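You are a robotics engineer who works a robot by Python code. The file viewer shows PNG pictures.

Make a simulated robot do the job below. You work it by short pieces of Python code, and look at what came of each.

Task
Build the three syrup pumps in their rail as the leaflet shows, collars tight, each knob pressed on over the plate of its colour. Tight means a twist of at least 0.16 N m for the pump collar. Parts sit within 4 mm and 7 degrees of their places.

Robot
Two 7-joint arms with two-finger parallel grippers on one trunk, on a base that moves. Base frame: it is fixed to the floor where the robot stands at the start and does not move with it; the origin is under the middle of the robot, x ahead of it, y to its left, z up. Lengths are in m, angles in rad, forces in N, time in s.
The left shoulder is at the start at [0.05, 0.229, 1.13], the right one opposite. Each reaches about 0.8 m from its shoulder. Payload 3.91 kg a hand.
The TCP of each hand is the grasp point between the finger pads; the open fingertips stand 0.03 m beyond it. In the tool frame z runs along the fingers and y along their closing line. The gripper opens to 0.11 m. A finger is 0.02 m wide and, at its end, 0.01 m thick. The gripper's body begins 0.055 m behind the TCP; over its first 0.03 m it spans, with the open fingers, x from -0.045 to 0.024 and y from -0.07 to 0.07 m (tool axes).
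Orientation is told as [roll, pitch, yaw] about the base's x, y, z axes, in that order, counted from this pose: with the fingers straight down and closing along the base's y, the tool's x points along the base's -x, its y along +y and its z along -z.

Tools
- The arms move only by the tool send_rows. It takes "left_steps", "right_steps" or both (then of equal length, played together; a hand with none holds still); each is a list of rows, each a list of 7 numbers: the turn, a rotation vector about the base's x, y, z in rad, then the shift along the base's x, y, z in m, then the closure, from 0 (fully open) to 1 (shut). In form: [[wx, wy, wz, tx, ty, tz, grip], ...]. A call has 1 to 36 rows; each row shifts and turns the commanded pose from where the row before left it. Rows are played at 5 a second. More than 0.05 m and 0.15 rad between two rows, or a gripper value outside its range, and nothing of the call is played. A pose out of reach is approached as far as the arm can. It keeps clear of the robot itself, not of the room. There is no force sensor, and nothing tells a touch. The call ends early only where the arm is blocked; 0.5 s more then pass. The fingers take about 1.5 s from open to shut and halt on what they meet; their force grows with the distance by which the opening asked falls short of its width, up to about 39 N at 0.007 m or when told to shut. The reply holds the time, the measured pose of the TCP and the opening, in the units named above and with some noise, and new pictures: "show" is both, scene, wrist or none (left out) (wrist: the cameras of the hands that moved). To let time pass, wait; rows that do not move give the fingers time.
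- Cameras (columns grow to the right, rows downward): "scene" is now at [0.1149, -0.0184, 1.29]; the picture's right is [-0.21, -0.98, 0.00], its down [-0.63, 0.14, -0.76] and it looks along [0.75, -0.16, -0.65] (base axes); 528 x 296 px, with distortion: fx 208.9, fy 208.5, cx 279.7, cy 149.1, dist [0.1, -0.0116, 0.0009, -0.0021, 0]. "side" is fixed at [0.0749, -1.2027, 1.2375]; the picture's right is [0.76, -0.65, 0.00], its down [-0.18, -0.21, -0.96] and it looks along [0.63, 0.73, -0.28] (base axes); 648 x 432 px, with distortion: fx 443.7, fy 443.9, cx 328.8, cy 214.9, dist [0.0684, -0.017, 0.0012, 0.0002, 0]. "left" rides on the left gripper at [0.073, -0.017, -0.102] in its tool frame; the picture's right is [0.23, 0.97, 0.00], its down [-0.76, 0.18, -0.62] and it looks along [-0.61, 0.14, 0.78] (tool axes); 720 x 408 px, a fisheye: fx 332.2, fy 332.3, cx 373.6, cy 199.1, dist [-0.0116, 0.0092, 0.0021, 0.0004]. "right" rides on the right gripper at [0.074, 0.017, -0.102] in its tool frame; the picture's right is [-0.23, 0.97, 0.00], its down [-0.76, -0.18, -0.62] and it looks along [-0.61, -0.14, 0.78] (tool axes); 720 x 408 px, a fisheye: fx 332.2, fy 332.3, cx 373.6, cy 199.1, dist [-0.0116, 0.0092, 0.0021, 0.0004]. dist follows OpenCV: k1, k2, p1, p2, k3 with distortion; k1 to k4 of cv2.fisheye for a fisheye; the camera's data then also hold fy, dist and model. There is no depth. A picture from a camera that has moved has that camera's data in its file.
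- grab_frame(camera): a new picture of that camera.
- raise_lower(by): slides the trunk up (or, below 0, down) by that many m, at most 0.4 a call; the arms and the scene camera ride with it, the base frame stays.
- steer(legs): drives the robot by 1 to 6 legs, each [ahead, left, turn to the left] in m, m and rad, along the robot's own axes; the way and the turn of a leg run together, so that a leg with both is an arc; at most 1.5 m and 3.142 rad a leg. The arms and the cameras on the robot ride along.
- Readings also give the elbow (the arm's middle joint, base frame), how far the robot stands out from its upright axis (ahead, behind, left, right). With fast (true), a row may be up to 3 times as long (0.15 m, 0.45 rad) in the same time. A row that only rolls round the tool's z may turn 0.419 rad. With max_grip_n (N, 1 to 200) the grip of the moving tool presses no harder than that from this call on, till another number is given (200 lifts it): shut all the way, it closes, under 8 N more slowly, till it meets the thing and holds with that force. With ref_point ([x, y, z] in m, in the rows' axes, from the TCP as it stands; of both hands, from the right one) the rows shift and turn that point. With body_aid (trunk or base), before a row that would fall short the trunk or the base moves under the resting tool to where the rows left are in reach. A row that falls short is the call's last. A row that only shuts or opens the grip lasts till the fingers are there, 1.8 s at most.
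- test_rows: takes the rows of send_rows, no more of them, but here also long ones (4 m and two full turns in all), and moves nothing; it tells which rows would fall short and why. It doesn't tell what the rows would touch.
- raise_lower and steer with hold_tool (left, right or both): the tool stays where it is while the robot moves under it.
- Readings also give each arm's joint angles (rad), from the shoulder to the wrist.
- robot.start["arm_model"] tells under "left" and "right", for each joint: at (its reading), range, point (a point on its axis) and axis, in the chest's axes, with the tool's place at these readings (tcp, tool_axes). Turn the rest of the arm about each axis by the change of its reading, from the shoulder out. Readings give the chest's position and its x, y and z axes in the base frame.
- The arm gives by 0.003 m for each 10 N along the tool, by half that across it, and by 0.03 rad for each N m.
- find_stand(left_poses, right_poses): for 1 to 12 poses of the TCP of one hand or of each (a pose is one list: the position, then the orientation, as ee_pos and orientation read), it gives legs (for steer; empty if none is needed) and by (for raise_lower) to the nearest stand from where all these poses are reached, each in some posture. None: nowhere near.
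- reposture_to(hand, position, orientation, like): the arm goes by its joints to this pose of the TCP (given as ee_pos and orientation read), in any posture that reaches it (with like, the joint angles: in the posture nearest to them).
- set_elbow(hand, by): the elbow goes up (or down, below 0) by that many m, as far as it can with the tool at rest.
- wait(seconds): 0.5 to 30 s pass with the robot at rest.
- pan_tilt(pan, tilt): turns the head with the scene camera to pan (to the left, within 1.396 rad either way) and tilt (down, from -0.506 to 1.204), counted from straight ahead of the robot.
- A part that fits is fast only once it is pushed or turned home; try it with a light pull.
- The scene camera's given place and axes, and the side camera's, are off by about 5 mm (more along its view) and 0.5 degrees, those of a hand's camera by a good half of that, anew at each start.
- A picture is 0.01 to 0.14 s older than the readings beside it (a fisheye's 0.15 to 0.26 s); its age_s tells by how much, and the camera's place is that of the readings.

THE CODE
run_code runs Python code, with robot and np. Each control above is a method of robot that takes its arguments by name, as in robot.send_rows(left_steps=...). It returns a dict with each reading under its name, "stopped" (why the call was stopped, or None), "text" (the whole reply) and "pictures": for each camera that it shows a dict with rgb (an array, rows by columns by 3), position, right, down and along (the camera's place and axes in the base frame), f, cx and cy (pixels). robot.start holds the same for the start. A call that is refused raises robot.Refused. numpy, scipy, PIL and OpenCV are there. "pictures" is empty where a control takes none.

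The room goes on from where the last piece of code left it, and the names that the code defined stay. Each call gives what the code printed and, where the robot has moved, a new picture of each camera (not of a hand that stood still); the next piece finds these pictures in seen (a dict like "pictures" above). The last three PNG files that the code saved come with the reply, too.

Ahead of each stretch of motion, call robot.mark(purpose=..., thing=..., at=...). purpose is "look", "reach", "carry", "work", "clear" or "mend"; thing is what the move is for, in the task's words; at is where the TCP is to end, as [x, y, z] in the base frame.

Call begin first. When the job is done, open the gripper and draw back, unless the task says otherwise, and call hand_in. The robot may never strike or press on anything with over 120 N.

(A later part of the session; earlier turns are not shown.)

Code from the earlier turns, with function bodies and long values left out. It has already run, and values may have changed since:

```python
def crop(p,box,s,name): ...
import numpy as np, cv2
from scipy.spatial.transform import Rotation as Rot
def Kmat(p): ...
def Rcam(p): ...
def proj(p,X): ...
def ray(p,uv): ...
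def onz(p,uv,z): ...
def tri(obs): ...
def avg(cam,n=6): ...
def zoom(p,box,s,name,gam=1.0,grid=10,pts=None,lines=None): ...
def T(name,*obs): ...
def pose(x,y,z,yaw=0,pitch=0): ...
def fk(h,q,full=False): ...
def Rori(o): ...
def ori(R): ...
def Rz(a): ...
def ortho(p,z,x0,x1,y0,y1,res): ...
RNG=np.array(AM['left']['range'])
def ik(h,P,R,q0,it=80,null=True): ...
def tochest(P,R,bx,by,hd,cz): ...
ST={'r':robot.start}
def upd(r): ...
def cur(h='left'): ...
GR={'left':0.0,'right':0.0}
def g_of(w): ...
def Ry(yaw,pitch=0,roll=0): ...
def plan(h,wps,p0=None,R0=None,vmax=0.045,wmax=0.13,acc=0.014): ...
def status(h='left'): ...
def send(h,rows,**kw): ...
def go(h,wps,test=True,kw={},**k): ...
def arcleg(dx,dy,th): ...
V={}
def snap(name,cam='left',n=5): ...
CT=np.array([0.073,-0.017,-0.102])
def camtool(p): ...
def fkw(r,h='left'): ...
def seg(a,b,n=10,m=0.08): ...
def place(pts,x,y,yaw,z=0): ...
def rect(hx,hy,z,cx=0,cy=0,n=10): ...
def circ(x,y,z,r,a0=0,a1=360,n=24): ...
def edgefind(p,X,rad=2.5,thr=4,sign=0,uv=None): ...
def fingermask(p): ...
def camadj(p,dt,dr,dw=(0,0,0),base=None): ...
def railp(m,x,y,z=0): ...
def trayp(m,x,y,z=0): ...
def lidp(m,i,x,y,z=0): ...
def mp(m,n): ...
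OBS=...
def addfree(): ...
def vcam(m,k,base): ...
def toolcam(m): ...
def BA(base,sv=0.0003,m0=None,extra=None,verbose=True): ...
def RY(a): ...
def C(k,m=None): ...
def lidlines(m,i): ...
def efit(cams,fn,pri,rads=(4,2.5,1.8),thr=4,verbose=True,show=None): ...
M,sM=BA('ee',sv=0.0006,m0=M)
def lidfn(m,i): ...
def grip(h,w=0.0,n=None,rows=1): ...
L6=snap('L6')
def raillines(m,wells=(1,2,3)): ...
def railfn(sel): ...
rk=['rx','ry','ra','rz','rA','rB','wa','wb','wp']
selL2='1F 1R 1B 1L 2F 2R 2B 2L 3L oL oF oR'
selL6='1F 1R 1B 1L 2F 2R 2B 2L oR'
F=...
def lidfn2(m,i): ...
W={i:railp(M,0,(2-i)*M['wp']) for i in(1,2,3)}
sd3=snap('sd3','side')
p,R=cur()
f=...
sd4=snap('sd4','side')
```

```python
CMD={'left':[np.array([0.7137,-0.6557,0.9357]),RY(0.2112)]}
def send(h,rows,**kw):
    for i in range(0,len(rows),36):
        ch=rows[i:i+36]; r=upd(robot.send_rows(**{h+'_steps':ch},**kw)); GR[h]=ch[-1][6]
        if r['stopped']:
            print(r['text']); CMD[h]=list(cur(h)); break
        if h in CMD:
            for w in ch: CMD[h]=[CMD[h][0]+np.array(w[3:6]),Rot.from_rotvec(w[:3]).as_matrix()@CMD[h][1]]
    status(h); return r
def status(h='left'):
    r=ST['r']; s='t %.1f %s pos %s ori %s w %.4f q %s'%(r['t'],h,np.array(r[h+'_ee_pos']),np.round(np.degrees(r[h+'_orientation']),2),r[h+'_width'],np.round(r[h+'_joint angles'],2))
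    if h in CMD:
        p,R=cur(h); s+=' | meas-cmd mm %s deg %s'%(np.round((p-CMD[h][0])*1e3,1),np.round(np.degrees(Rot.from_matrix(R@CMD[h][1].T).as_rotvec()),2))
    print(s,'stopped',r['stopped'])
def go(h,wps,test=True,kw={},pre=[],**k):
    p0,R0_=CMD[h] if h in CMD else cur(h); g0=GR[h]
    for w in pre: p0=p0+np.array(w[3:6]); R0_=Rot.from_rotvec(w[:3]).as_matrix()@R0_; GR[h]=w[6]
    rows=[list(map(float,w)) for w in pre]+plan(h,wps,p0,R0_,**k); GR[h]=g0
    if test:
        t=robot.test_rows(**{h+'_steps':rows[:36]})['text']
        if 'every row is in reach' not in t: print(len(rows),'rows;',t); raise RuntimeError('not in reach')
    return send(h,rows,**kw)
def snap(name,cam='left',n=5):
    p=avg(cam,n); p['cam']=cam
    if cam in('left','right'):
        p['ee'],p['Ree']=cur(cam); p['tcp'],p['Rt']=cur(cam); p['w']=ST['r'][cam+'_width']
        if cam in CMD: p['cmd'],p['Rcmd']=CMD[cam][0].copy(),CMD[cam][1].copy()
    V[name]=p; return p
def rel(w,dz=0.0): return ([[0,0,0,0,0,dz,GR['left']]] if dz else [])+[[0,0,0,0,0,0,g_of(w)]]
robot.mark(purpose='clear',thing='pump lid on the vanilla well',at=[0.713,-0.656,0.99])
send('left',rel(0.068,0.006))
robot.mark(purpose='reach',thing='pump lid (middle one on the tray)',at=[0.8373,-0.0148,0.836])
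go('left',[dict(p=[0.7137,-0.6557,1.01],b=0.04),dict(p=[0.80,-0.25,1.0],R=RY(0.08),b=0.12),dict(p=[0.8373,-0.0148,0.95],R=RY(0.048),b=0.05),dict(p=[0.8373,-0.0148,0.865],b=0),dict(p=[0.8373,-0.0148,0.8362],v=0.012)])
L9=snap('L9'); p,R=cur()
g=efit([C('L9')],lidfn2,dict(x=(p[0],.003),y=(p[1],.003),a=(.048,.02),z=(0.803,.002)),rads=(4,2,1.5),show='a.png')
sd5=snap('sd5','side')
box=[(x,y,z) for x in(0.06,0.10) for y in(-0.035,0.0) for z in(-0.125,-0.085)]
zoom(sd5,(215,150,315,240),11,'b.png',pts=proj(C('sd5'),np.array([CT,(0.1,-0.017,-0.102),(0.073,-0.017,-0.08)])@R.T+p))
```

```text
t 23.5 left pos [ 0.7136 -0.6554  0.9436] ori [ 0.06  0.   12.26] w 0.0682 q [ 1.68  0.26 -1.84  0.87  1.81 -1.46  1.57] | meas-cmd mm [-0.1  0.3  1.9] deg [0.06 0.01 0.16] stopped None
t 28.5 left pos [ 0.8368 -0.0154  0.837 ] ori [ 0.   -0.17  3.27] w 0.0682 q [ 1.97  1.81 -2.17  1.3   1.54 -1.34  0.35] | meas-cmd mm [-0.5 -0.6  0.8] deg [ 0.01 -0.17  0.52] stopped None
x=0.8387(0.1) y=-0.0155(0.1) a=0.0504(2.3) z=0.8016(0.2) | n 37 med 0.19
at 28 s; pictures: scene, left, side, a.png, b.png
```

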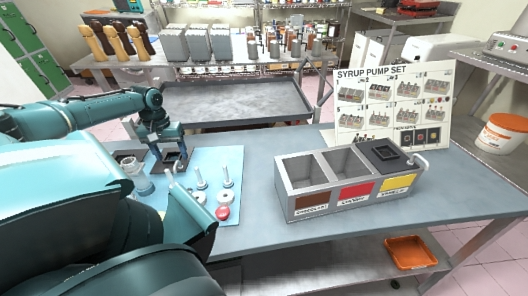

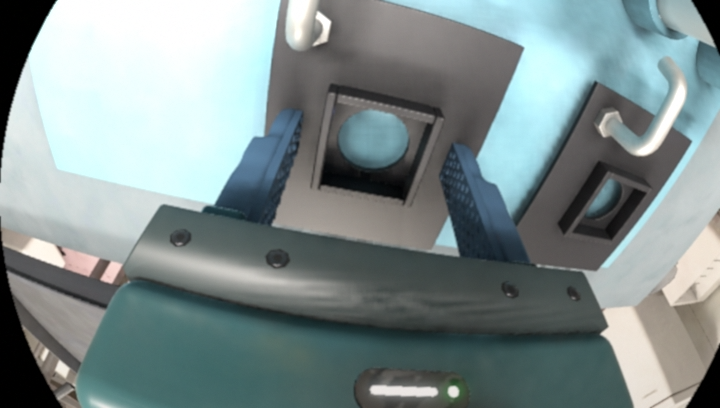

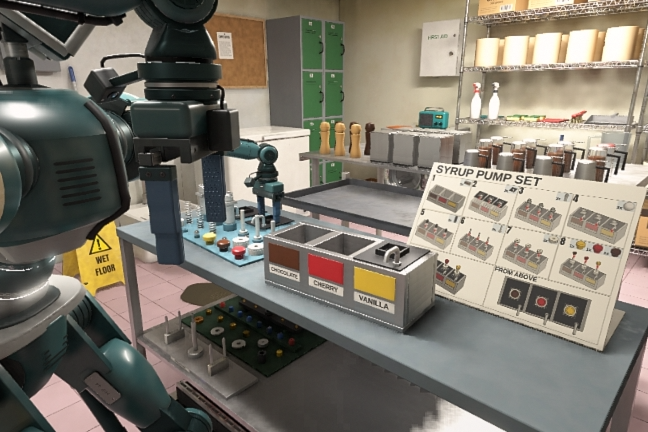

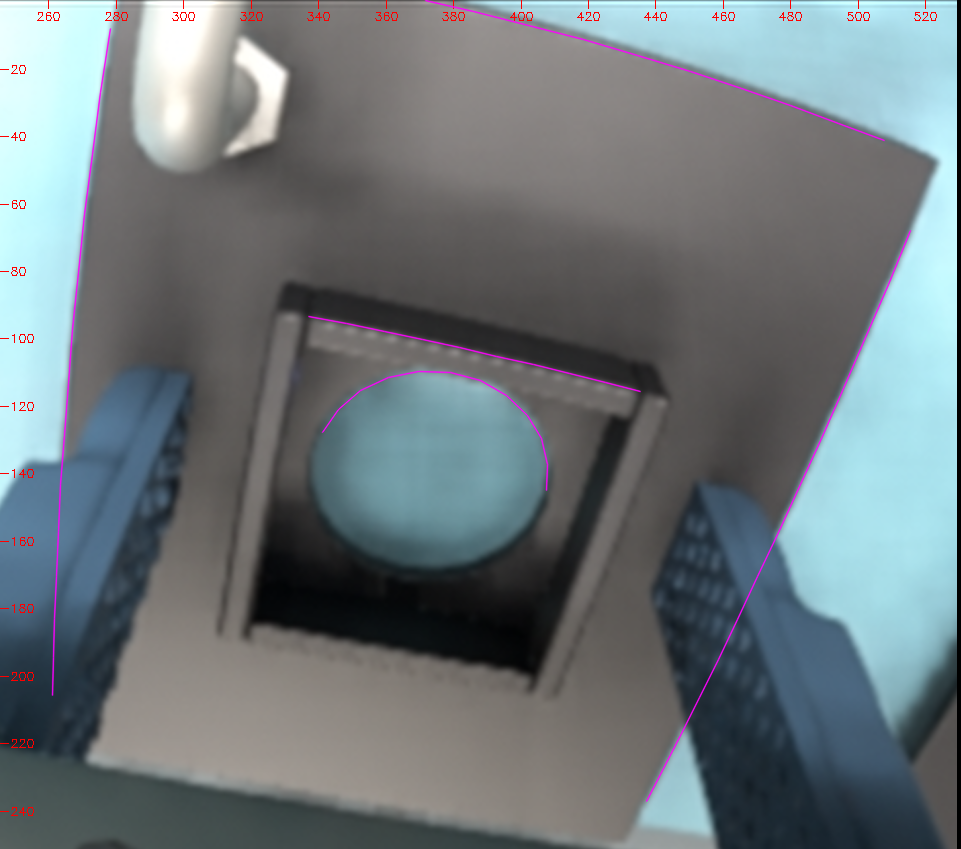

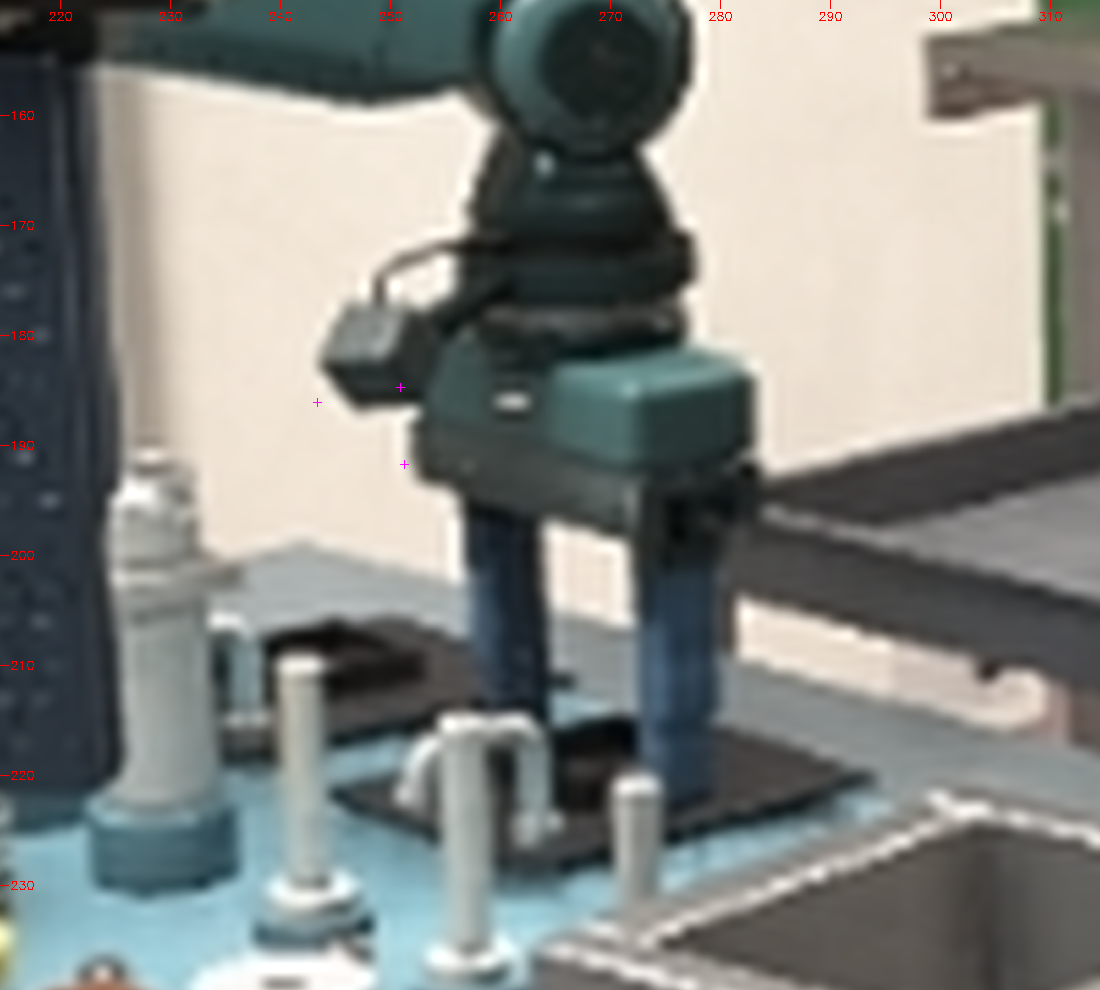

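```python
def lid_in_hand(k,z0=-0.0345):
    p=V[k]['tcp']; R=V[k]['Rt']; a=ori(R)[2]
    g=efit([C(k)],lidfn2,dict(x=(p[0],.003),y=(p[1],.003),a=(a,.02),z=(p[2]+z0,.002)),rads=(4,2,1.5),verbose=False)
    d=Rz(-a)@(np.array([g['x'],g['y'],g['z']])-p); print('lid in hand',d,'yaw',round(g['a']-a,4)); return d,g['a']-a
grip('left',0.0,n=30); snap('L10'); d,da=lid_in_hand('L10')
tgt=W[2]-Rz(M['ra'])@[d[0],0,0]
robot.mark(purpose='carry',thing='pump lid onto the cherry well',at=[*tgt[:2],0.944])
p0=CMD['left'][0]
go('left',[dict(p=[p0[0],p0[1],0.985],b=0.06),dict(p=[0.73,-0.33,1.005],R=RY(0.17),b=0.08),dict(p=[*tgt[:2],0.99],R=RY(M['ra']),b=0.03),dict(p=[*tgt[:2],0.962],v=0.012)],acc=0.01)
snap('L11'); d,da=lid_in_hand('L11')
def localrail(k,sel,show=None):
    f=efit([C(k)],lambda m,i:railfn([sel])(dict(F,**m),i),{k:(F[k],0.003 if k!='ra' else 0.02) for k in rk[:4]},rads=(3,2,1.5),show=show); return dict(F,**f)
f=localrail('L11','1F 1R 1B 1L oL oR',show='a.png')
p=V['L11']; print('well',railp(f,0,0),'lid',p['tcp']+Rz(ori(p['Rt'])[2])@d,'yaw',ori(p['Rt'])[2]+da)
```

```text
t 29.6 left pos [ 0.8374 -0.0176  0.8379] ori [ 0.   -0.23  3.27] w 0.0494 q [ 1.97  1.82 -2.17  1.3   1.53 -1.34  0.36] | meas-cmd mm [ 0.1 -2.8  1.7] deg [ 0.01 -0.23  0.52] stopped None
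lid in hand [ 0.0014  0.0006 -0.0337] yaw 0.0023
t 34.4 left pos [ 0.686  -0.544   0.9624] ori [-0.17  0.11 12.32] w 0.0493 q [ 1.82  0.68 -1.87  1.54  1.77 -1.44  1.81] | meas-cmd mm [-1.3 -1.1  0.4] deg [-0.19  0.08  0.23] stopped None
lid in hand [ 0.0014  0.0004 -0.0337] yaw 0.0025
rx=0.6876(0.3) ry=-0.5440(0.1) ra=0.2143(2.1) rz=0.9059(0.1) | n 73 med 0.36
well [ 0.6876 -0.544   0.9059] lid [ 0.6873 -0.5433  0.9287] yaw 0.2174837282901719
at 34 s; pictures: scene, left, side, a.png
```

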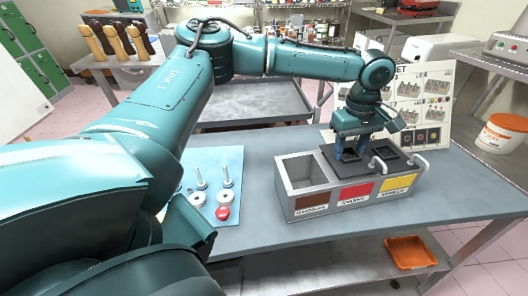

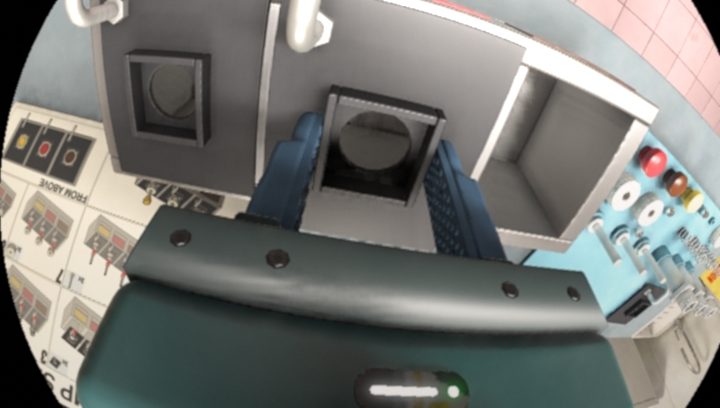

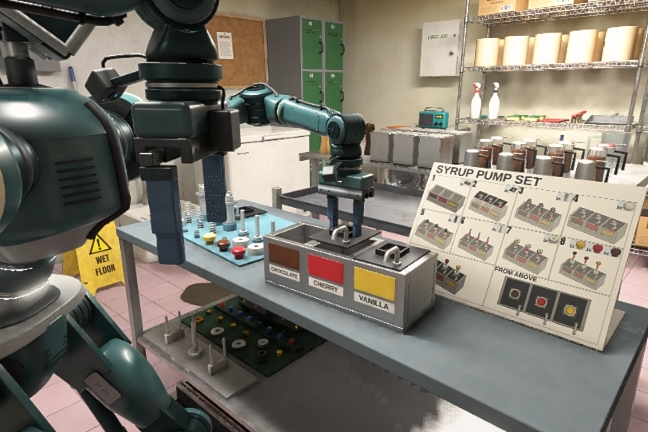

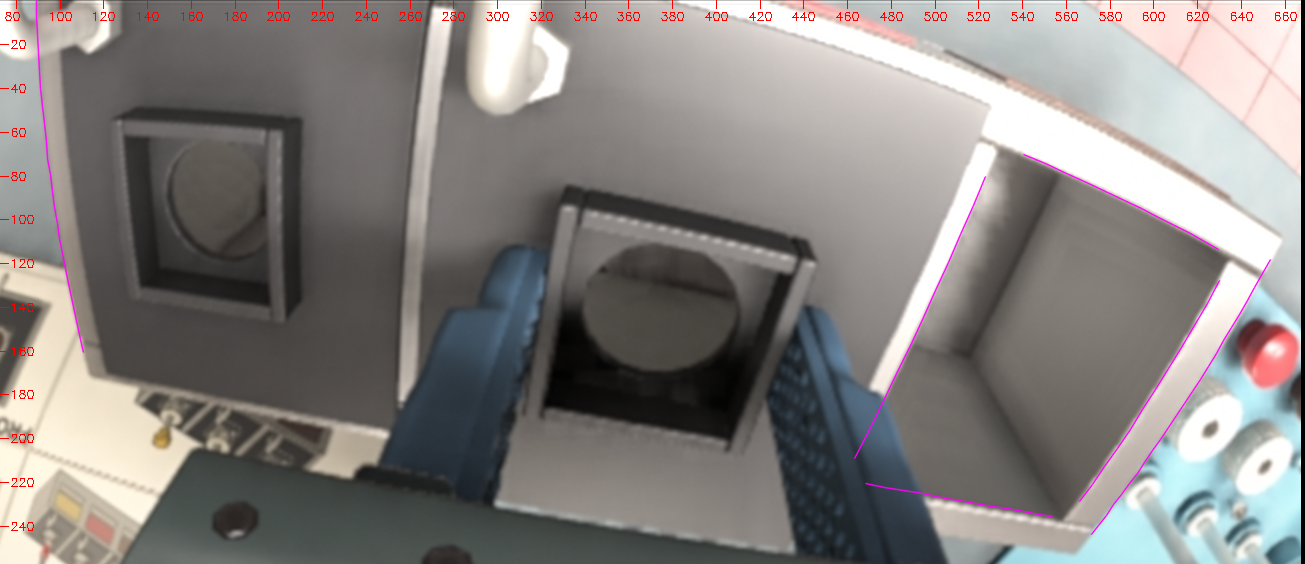

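```python
def snap(name,cam='left',n=5,src='cmd'):
    p=avg(cam,n); p['cam']=cam
    if cam in('left','right'):
        p['ee'],p['Ree']=cur(cam); p['tcp'],p['Rt']=cur(cam); p['w']=ST['r'][cam+'_width']
        if cam=='left':
            Rc=camtool(p)[1]; p['Rt']=Rot.from_matrix([p['Ree'],Rc]).mean().as_matrix()
        if cam in CMD:
            p['cmd'],p['Rcmd']=CMD[cam][0].copy(),CMD[cam][1].copy()
            if src=='cmd': p['tcp']=0.8*p['cmd']+0.2*p['ee']
    V[name]=p; return p
p0=CMD['left'][0]+[0.0003,-0.0004,0]
go('left',[dict(p=[p0[0],p0[1],0.953],v=0.006,b=0.003),dict(p=[p0[0],p0[1],0.9365],v=0.004)],test=False)
snap('L12',src='ee'); d,da=lid_in_hand('L12'); f=localrail('L12','1F 1R 1B 1L oL oR')
p=V['L12']; print('well',railp(f,0,0),'lid',p['tcp']+Rz(ori(p['Rt'])[2])@d,'yaw',ori(p['Rt'])[2]+da)
zoom(snap('sd6','side'),(290,205,445,290),8,'b.png')
```

```text
t 35.7 left pos [ 0.6876 -0.5441  0.9429] ori [-0.06  0.   12.32] w 0.0493 q [ 1.78  0.68 -1.88  1.53  1.75 -1.41  1.81] | meas-cmd mm [ 0.  -0.8  6.4] deg [-0.06 -0.01  0.23] stopped None
lid in hand [ 0.0015  0.0006 -0.0339] yaw 0.0034
rx=0.6885(0.2) ry=-0.5431(0.1) ra=0.2153(2.1) rz=0.9070(0.1) | n 66 med 0.27
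well [ 0.6885 -0.5431  0.907 ] lid [ 0.689  -0.5432  0.909 ] yaw 0.2190714503431217
at 36 s; pictures: scene, left, side, b.png
```

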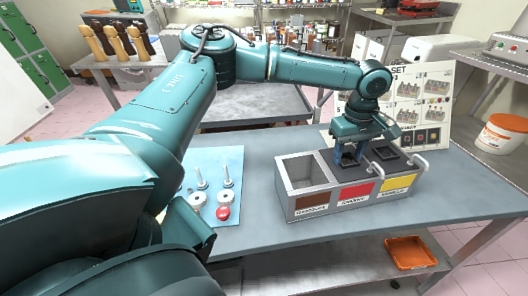

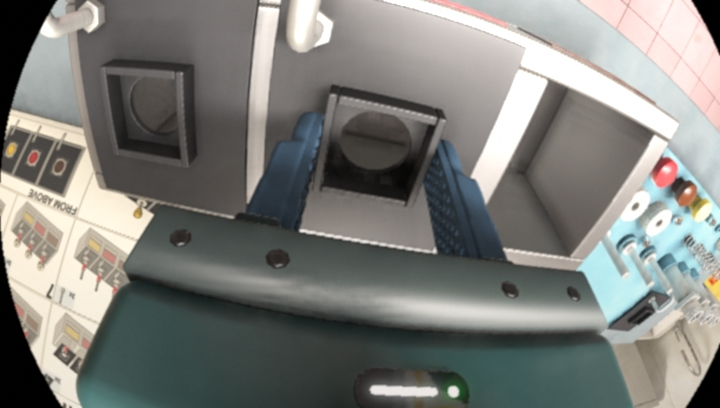

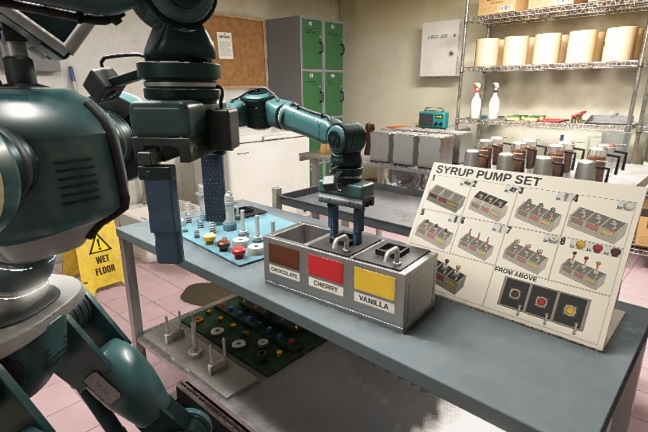

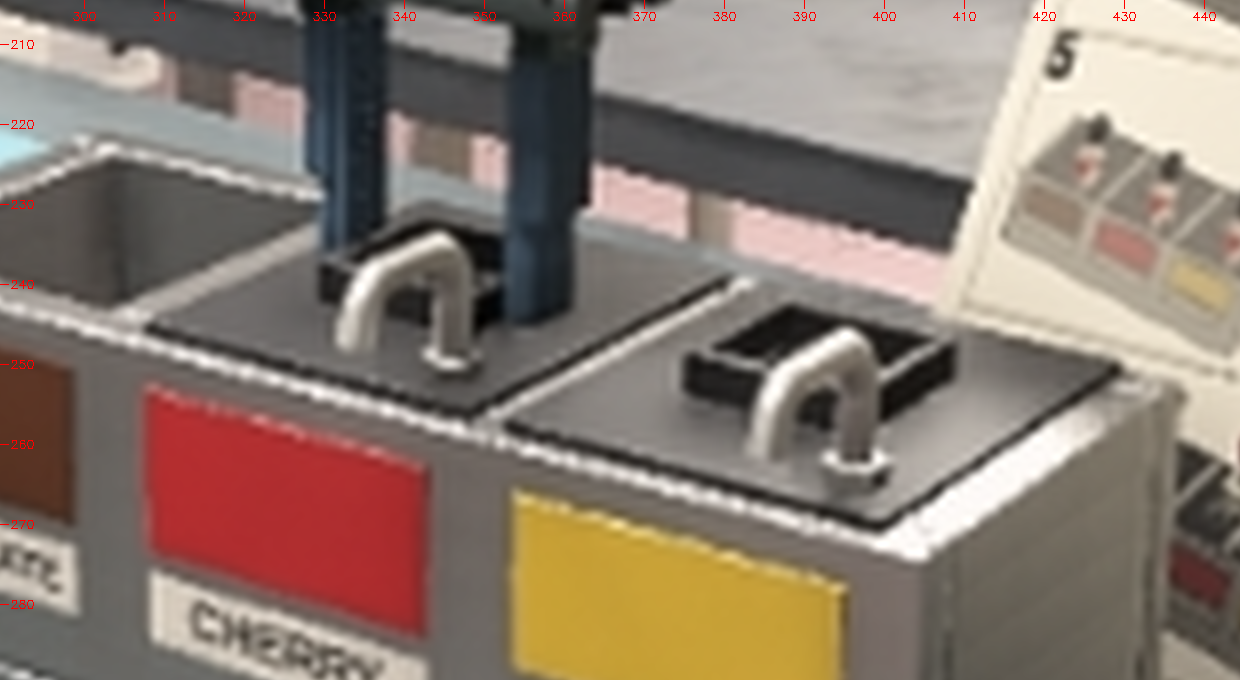

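```python
V['L9']['tcp']=0.8*V['L9']['cmd']+0.2*V['L9']['ee']
g=efit([C('L9')],lambda m,i:[place(s,m['x'],m['y'],m['a'],0.8022) for s in rect(0.0642,0.0524,0,n=14).values()],dict(x=(M['l1x'],.003),y=(M['l1y'],.003),a=(.048,.02)),rads=(4,2,1.5))
l1=np.array([g['x'],g['y']]); assert np.linalg.norm(l1-[0.8296,0.1347])<0.004
robot.mark(purpose='clear',thing='pump lid on the cherry well',at=[0.688,-0.543,0.99])
send('left',rel(0.068,0.006))
p0=CMD['left'][0]
robot.mark(purpose='reach',thing='pump lid (left one on the tray)',at=[*l1,0.836])
go('left',[dict(p=[p0[0],p0[1],1.01],b=0.04),dict(p=[0.80,-0.15,1.0],R=RY(0.08),b=0.12),dict(p=[*l1,0.96],R=RY(0.042),b=0.05),dict(p=[*l1,0.865],b=0),dict(p=[*l1,0.8358],v=0.012)])
snap('L13'); d,da=lid_in_hand('L13')
assert abs(d[0])<0.004 and abs(d[1])<0.004 and -0.037<d[2]<-0.03
grip('left',0.0,n=30); snap('L14'); d,da=lid_in_hand('L14')
assert 0.047<ST['r']['left_width']<0.052
tgt=W[1]-Rz(M['ra'])@[d[0],0.0003,0]
robot.mark(purpose='carry',thing='pump lid onto the chocolate well',at=[*tgt[:2],0.944])
p0=CMD['left'][0]
go('left',[dict(p=[p0[0],p0[1],1.0],b=0.06),dict(p=[0.74,-0.2,1.01],R=RY(0.15),b=0.1),dict(p=[*tgt[:2],0.99],R=RY(M['ra']-0.003),b=0.03),dict(p=[*tgt[:2],0.962],v=0.012)],acc=0.01)
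snap('L15'); d,da=lid_in_hand('L15')
f=localrail('L15','oL oR oB',show='a.png')
p=V['L15']; print('well',railp(f,0,F['wp']),W[1],'lid',p['tcp']+Rz(ori(p['Rt'])[2])@d,'yaw',ori(p['Rt'])[2]+da)
```

```text
x=0.8315(0.1) y=0.1347(0.1) a=0.0458(2.6) | n 34 med 0.36
t 36.4 left pos [ 0.6868 -0.5451  0.9431] ori [-0.06  0.   12.32] w 0.0683 q [ 1.78  0.68 -1.88  1.53  1.75 -1.41  1.81] | meas-cmd mm [-0.8 -1.8  0.6] deg [-0.06 -0.01  0.23] stopped None
t 41.9 left pos [0.8314 0.1332 0.8392] ori [ 0.06 -0.11  2.64] w 0.0684 q [ 2.07  1.84 -2.21  0.81  1.58 -1.37 -0.16] | meas-cmd mm [-0.1 -1.5  3.4] deg [ 0.06 -0.11  0.23] stopped None
lid in hand [-0.      0.0005 -0.0339] yaw 0.0029
t 42.9 left pos [0.8316 0.133  0.8384] ori [ 0.06 -0.34  2.46] w 0.0495 q [ 2.07  1.84 -2.21  0.82  1.58 -1.37 -0.16] | meas-cmd mm [ 0.1 -1.7  2.6] deg [ 0.07 -0.34  0.06] stopped None
lid in hand [-0.0002  0.0004 -0.0341] yaw -0.0009
t 47.9 left pos [ 0.6647 -0.4303  0.9617] ori [ 0.   -0.06 11.92] w 0.0495 q [ 1.6   1.07 -1.54  1.96  1.6  -1.61  1.88] | meas-cmd mm [-0.  -0.7 -0.3] deg [ 0.01 -0.06  0.01] stopped None
lid in hand [-0.0007  0.0007 -0.0332] yaw 0.0025
rx=0.6877(0.4) ry=-0.5413(0.2) ra=0.2053(2.6) rz=0.9071(0.3) | n 29 med 0.27
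well [ 0.6641 -0.4279  0.9071] [ 0.6644 -0.4294  0.9067] lid [ 0.6639 -0.4293  0.9288] yaw 0.2104970125284416
at 48 s; pictures: scene, left, side, a.png
```

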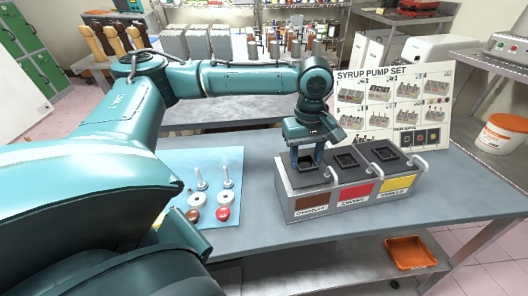

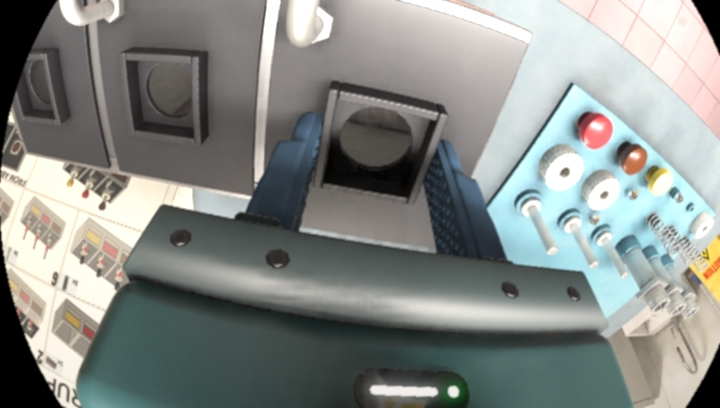

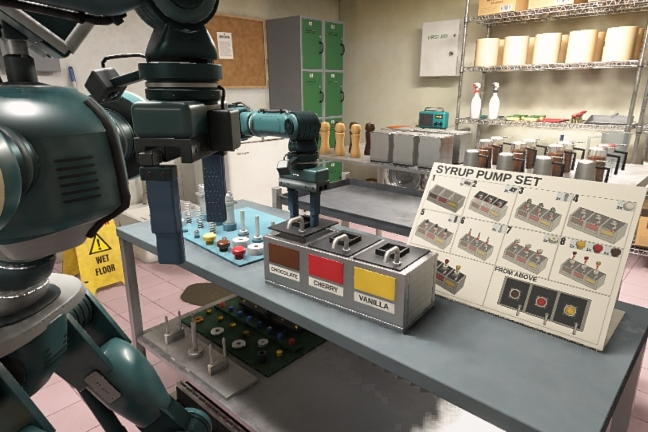

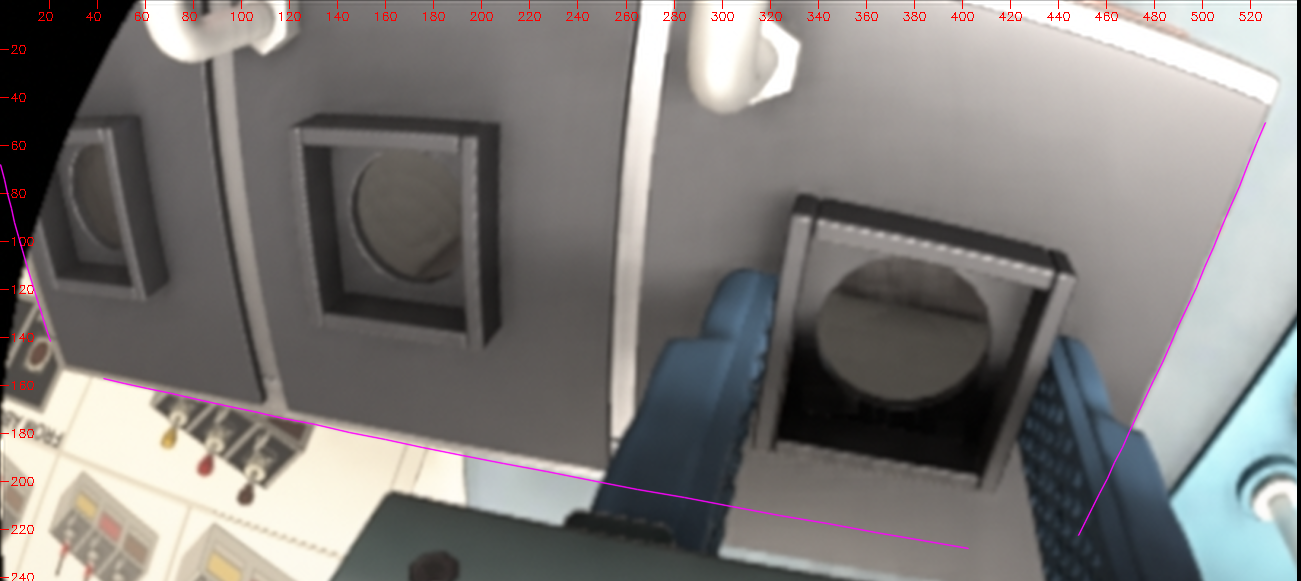

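```python
p0=CMD['left'][0]+[0.0003,0.0002,0]
go('left',[dict(p=[p0[0],p0[1],0.953],v=0.006,b=0.003),dict(p=[p0[0],p0[1],0.9365],v=0.004)],test=False)
snap('L16',src='ee'); d,da=lid_in_hand('L16')
p=V['L16']; print('lid',p['tcp']+Rz(ori(p['Rt'])[2])@d,'yaw',ori(p['Rt'])[2]+da)
zoom(snap('sd7','side'),(255,195,445,290),7,'b.png')
# cylinder shape from the pictures so far
def cylfn(m,i):
    out=[circ(m['x'],m['y'],m['z'],m['ro']),circ(m['x'],m['y'],m['z'],m['ri'])]
    r=rect(m['fh'],m['fh'],0,n=8); out+=[place(r[k],m['x'],m['y'],m['a'],m['fz']) for k in 'FR']
    return out
c=mp(M,'cyl3')
g=efit([C('L3'),C('L1')],cylfn,dict(x=(c[0],.002),y=(c[1],.002),z=(c[2],.002),ro=(.015,.002),ri=(.012,.002),fh=(.0195,.002),a=(.048,.05),fz=(c[2]-0.026,.003)),rads=(2,1.5,1.2),show='a.png')
```

```text
t 49.4 left pos [ 0.6655 -0.4298  0.9434] ori [ 0.   -0.06 12.03] w 0.0495 q [ 1.56  1.07 -1.55  1.96  1.57 -1.58  1.88] | meas-cmd mm [ 0.5 -0.4  6.9] deg [ 0.01 -0.06  0.12] stopped None
lid in hand [-0.0005  0.0006 -0.0339] yaw 0.0103
lid [ 0.6649 -0.4293  0.9095] yaw 0.21850154314184267
x=0.7116(0.1) y=0.0162(0.2) z=0.9141(0.2) ro=0.0162(0.1) ri=0.0118(0.1) fh=0.0205(0.2) a=0.0348(10.1) fz=0.8878(0.3) | n 119 med 0.19
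at 49 s; pictures: scene, left, side, b.png, a.png
```

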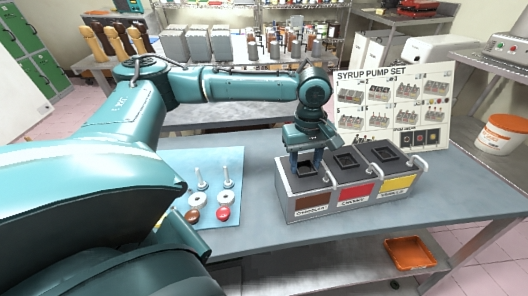

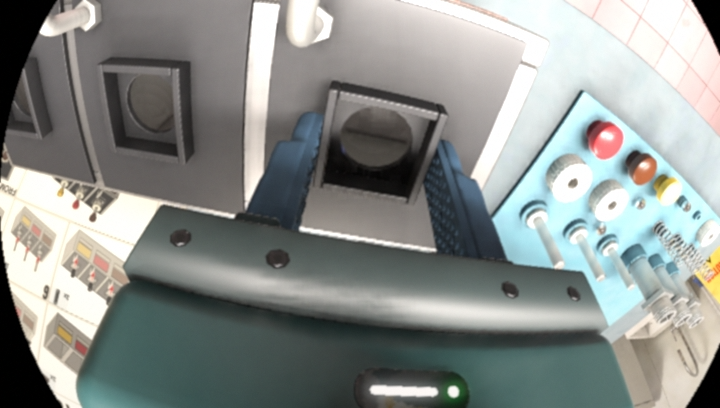

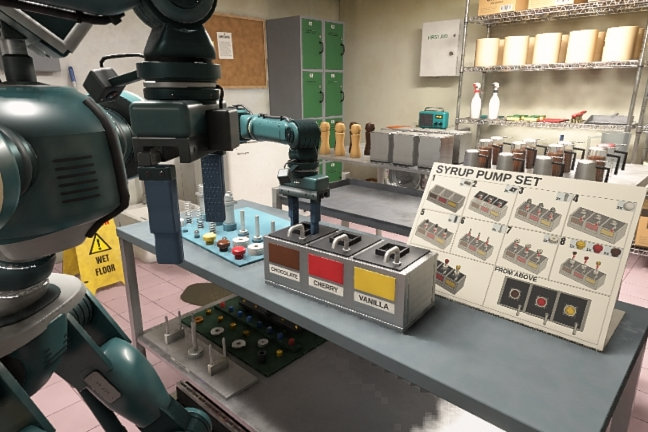

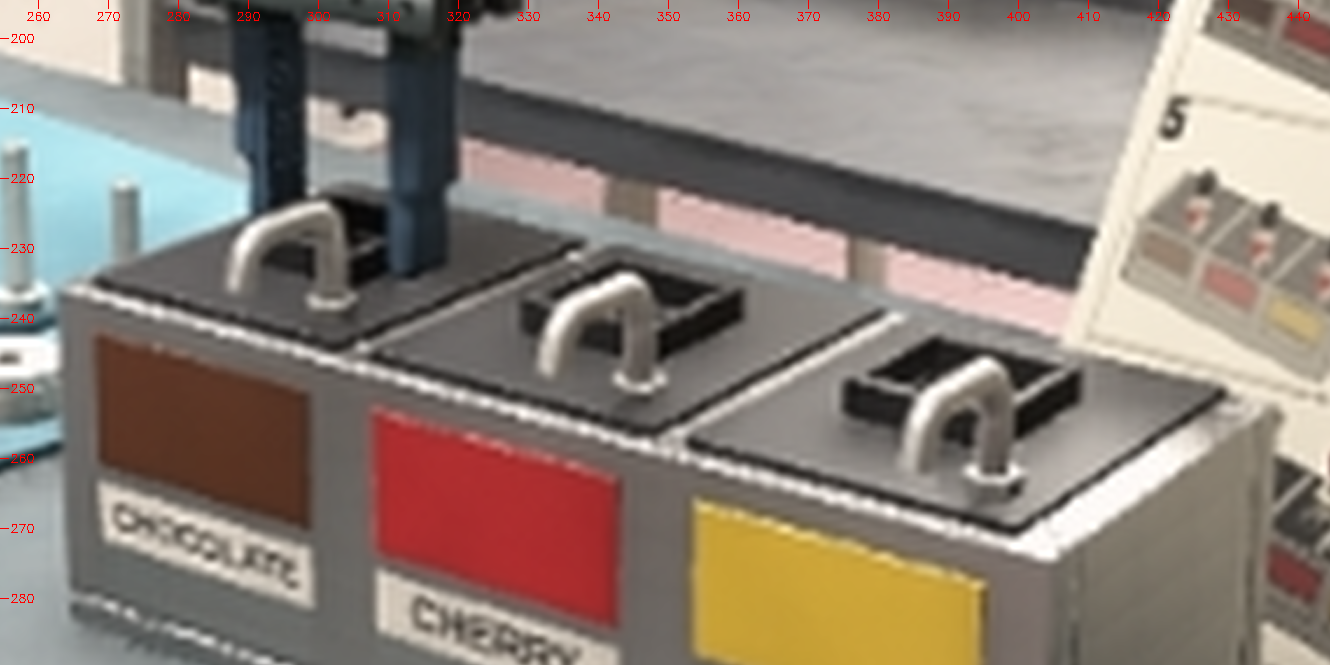

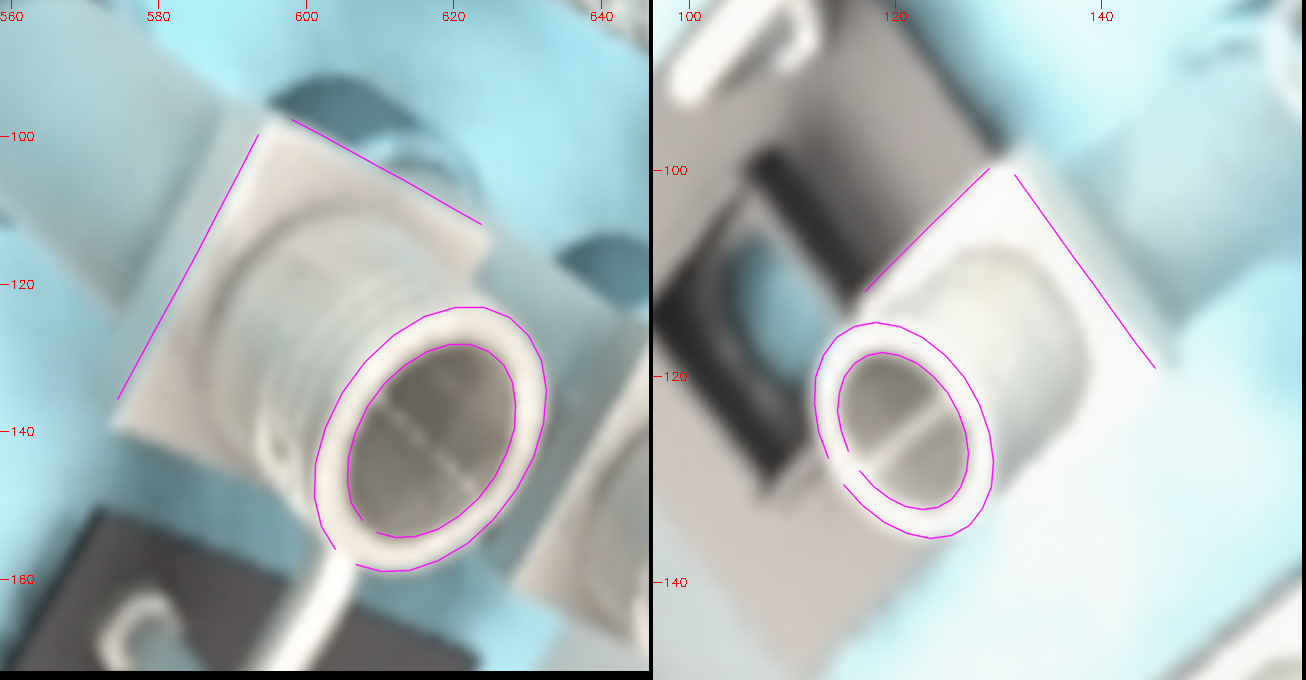

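```python
def longrows(pts,h='left'):
    p,R=CMD[h]; rows=[]
    for q,a in pts:
        Rn=RY(a) if np.isscalar(a) else a
        rows.append([*map(float,Rot.from_matrix(Rn@R.T).as_rotvec()),*map(float,np.array(q)-p),0.3]); p,R=np.array(q),Rn
    return rows
print(robot.test_rows(left_steps=longrows([((0.665,-0.43,1.01),.21),((0.70,-0.1,1.0),.05),((0.711,0.017,0.927),.05),((0.711,0.017,1.06),.05),((0.71,-0.2,1.09),.1),((0.665,-0.43,1.09),.21),((0.713,-0.656,1.08),.21),((0.713,-0.656,0.955),.21)]))['text'])
print(robot.test_rows(left_steps=longrows([((0.665,-0.43,1.01),.21),((0.70,-0.1,1.0),.05),((0.705,0.17,0.927),.05),((0.705,0.17,1.06),.05),((0.71,-0.2,1.09),.1),((0.665,-0.43,1.09),.21)]))['text'])
for cz in [1.13,1.2]:
  q=np.array(ST['r']['left_joint angles'])
  for n,(x,y,z,yw) in dict(w1up=(0.665,-0.43,1.09,12),w3up=(0.713,-0.656,1.09,12),w3=(0.713,-0.656,0.955,12),mid=(0.71,-0.2,1.09,6),c3=(0.711,0.017,0.927,3),c1=(0.705,0.17,1.06,3),col1=(0.6,0.16,0.83,3),ballA=(0.6,0.011,0.83,3),red=(0.61,-0.215,0.84,3),redup=(0.63,-0.215,0.97,3)).items():
    P_,R_=tochest([x,y,z],Rori([0,0,np.radians(yw)]),0.175,-0.326,-0.783,cz)
    q,e=ik('left',P_,R_,q); print(cz,'%7s'%n,np.round(q,2),'err %.4f'%e,'marg %.2f'%np.min(np.minimum(q-RNG[:,0],RNG[:,1]-q)))
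```

```text
left hand would fall short: row 7, 8 (row 7: joint 1, 2 at its end (1 is at the shoulder); short by 0.097 m and 0.0 rad; another posture of the arm reaches the last pose; with body_aid the robot looks for a place from which the rows are in reach)
every row is in reach
1.13    w1up [ 2.19  0.99 -1.87  1.84  1.95 -1.7   1.82] err 0.0000 marg 0.31
1.13    w3up [ 1.91  0.18 -1.81  0.66  1.91 -1.73  1.47] err 0.0000 marg 0.28
1.13      w3 [ 1.66  0.27 -1.73  0.87  1.73 -1.53  1.57] err 0.0000 marg 0.48
1.13     mid [ 1.29  1.7  -0.8   1.97  1.81 -2.    1.23] err 0.0000 marg 0.01
1.13      c3 [ 1.18  2.25 -1.5   1.84  1.75 -1.28  0.4 ] err 0.0000 marg 0.31
1.13      c1 [ 1.06  2.34 -1.26  1.29  1.93 -1.6  -0.15] err 0.0000 marg 0.22
1.13    col1 [ 0.93  2.35 -2.03  1.67  2.16 -0.68 -0.25] err 0.0000 marg 0.22
1.13   ballA [ 0.42  2.28 -1.68  2.14  1.89 -0.35  0.42] err 0.0000 marg 0.29
1.13     red [ 0.1   1.95 -0.78  2.4   1.33 -0.85  1.58] err 0.0000 marg 0.11
1.13   redup [ 0.66  2.07 -0.77  2.39  1.81 -1.26  1.29] err 0.0000 marg 0.12
1.2    w1up [ 1.96  1.04 -1.79  1.92  1.79 -1.62  1.86] err 0.0000 marg 0.39
1.2    w3up [ 1.79  0.25 -1.76  0.81  1.82 -1.62  1.54] err 0.0000 marg 0.39
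1.2      w3 [ 1.52  0.27 -1.68  0.84  1.61 -1.45  1.57] err 0.0000 marg 0.56
1.2     mid [ 1.27  1.8  -1.04  2.06  1.74 -1.74  1.19] err 0.0000 marg 0.26
1.2      c3 [ 1.09  2.16 -1.67  1.8   1.74 -1.02  0.41] err 0.0000 marg 0.40
1.2      c1 [ 1.14  2.32 -1.46  1.36  1.9  -1.43 -0.13] err 0.0000 marg 0.24
1.2    col1 [ 1.18  2.25 -2.25  1.56  2.01 -0.63 -0.17] err 0.0000 marg 0.31
1.2   ballA [ 0.36  2.04 -1.74  2.02  1.56 -0.21  0.76] err 0.0000 marg 0.49
1.2     red [ 0.54  1.67 -1.31  2.27  1.08 -0.95  1.61] err 0.0000 marg 0.24
1.2   redup [ 0.7   1.93 -1.03  2.39  1.55 -1.17  1.38] err 0.0000 marg 0.12
at 49 s; pictures: scene, side
```

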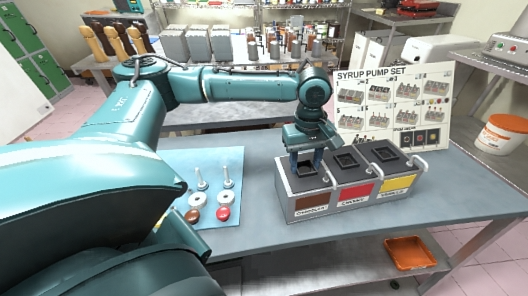

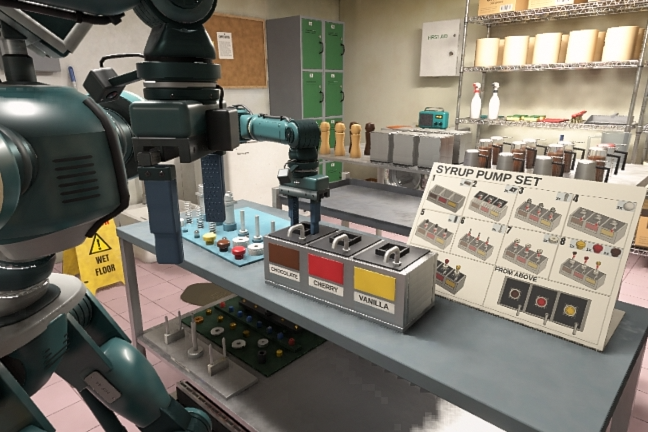

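```python
robot.mark(purpose='clear',thing='pump lid on the chocolate well',at=[0.665,-0.429,1.023])
send('left',rel(0.064,0.006))
c0=np.array(ST['r']['chest position'])
r=upd(robot.raise_lower(by=0.08)); print(np.array(r['chest position'])-c0)
CMD['left'][0]=CMD['left'][0]+[0,0,0.08]; status()
snap('L17')
def seatfn(i_list,n=12):
    def fn(m,i):
        out=[]
        for j in i_list:
            r=rect(0.0638,0.0524,0.0025,0,(2-j)*F['wp'],n=n); out+=[r[k] for k in 'RLB']
            r=rect(0.0248,0.0248,0.0143,0,(2-j)*F['wp'],n=8); out+=[r['F']]
        return [place(s,m['rx'],m['ry'],m['ra'],m['rz']) for s in out]
    return fn
f=efit([C('L17')],seatfn([1,2]),{k:(F[k],0.003 if k!='ra' else 0.02) for k in rk[:4]},rads=(3,2,1.5),show='a.png')
print({k:round(F[k],4) for k in rk[:4]})
print(robot.test_rows(left_steps=longrows([((0.70,-0.1,1.0),.05),((0.711,0.017,0.927),.05),((0.711,0.017,1.06),.05),((0.71,-0.2,1.08),.1),((0.665,-0.43,1.08),.21),((0.713,-0.656,1.08),.21),((0.713,-0.656,0.955),.21)]))['text'])
```

```text
t 50.1 left pos [ 0.6656 -0.4303  0.9433] ori [ 0.   -0.06 12.03] w 0.0640 q [ 1.56  1.07 -1.55  1.96  1.57 -1.58  1.88] | meas-cmd mm [ 0.6 -0.9  0.8] deg [ 0.01 -0.06  0.12] stopped None
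[-0.0003 -0.0004  0.0787]
t 51.7 left pos [ 0.6652 -0.4306  1.0204] ori [ 0.   -0.06 12.03] w 0.0641 q [ 1.58  1.07 -1.58  1.96  1.57 -1.57  1.88] | meas-cmd mm [ 0.2 -1.2 -2.1] deg [ 0.01 -0.06  0.12] stopped None
rx=0.6889(0.1) ry=-0.5427(0.1) ra=0.2125(1.0) rz=0.9096(0.2) | n 63 med 0.13
{'rx': np.float64(0.6887), 'ry': np.float64(-0.5426), 'ra': np.float64(0.2109), 'rz': np.float64(0.9067)}
every row is in reach
at 52 s; pictures: scene, right, left, side, a.png
```

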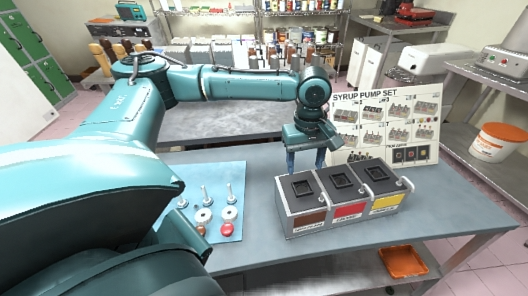

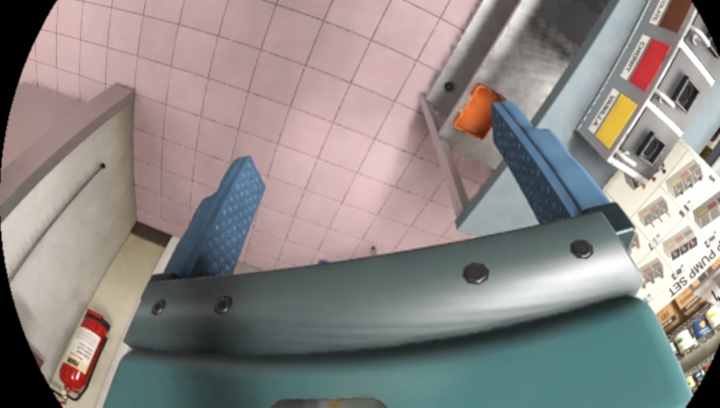

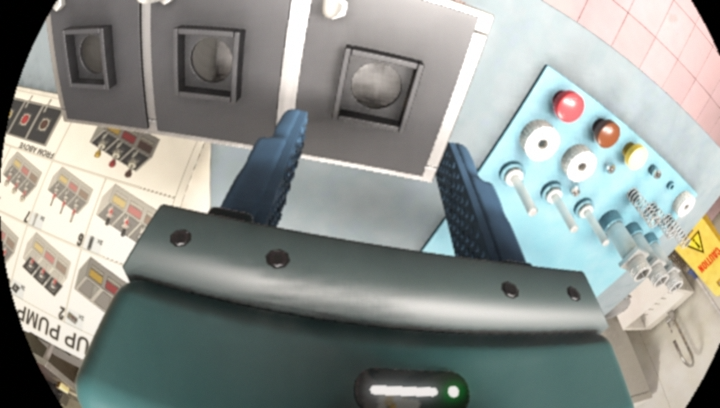

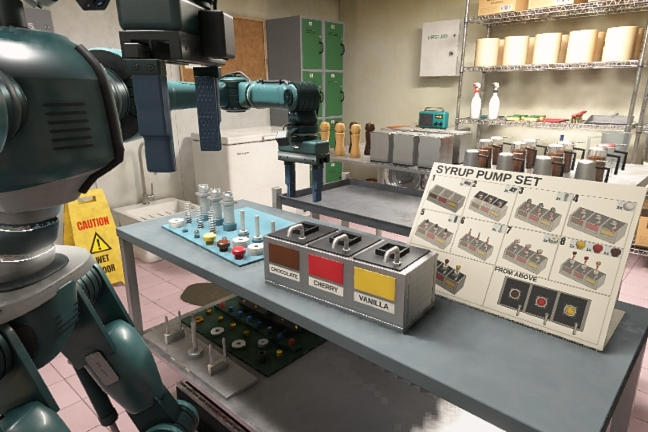

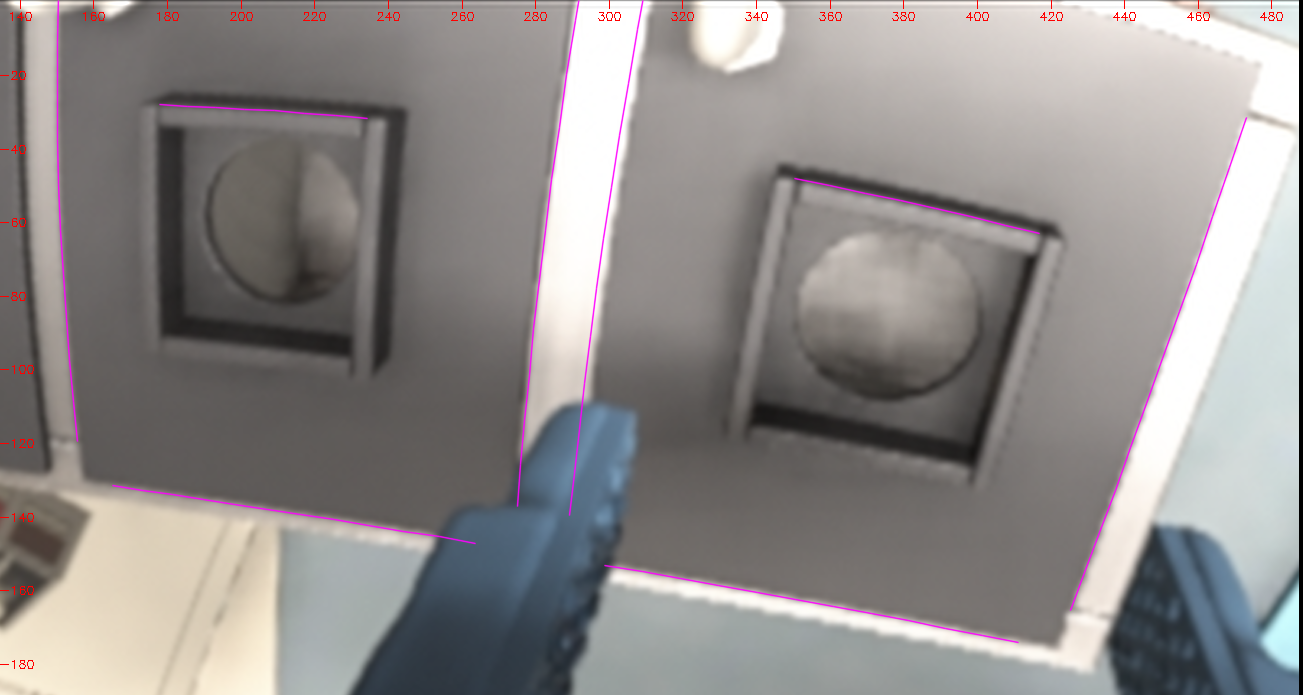

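```python
CMD['left'][0]=CMD['left'][0]-[0,0,0.0025]; V['L17']['tcp']=V['L17']['tcp']-[0,0,0.002]
robot.mark(purpose='reach',thing='pump cylinder (right one on the tray)',at=[0.7116,0.0165,0.926])
go('left',[dict(p=[0.655,-0.035,1.0],R=RY(0.048),w=0.06)])
p=snap('L18')
zoom(p,(180,0,620,260),3.2,'a.png',grid=20,gam=1.5,pts=proj(C('L18'),[mp(M,n) for n in OBS if '_' not in n]))
zoom(p,(230,0,400,140),8,'b.png',grid=20,gam=1.8)
```

```text
t 54.6 left pos [ 0.6533 -0.0352  1.0012] ori [-0.17 -0.23  2.92] w 0.0598 q [ 1.53  2.36 -1.6   2.15  1.56 -1.5   0.62] | meas-cmd mm [-1.7 -0.2  1.2] deg [-0.16 -0.24  0.17] stopped None
at 55 s; pictures: scene, left, side, a.png, b.png
```

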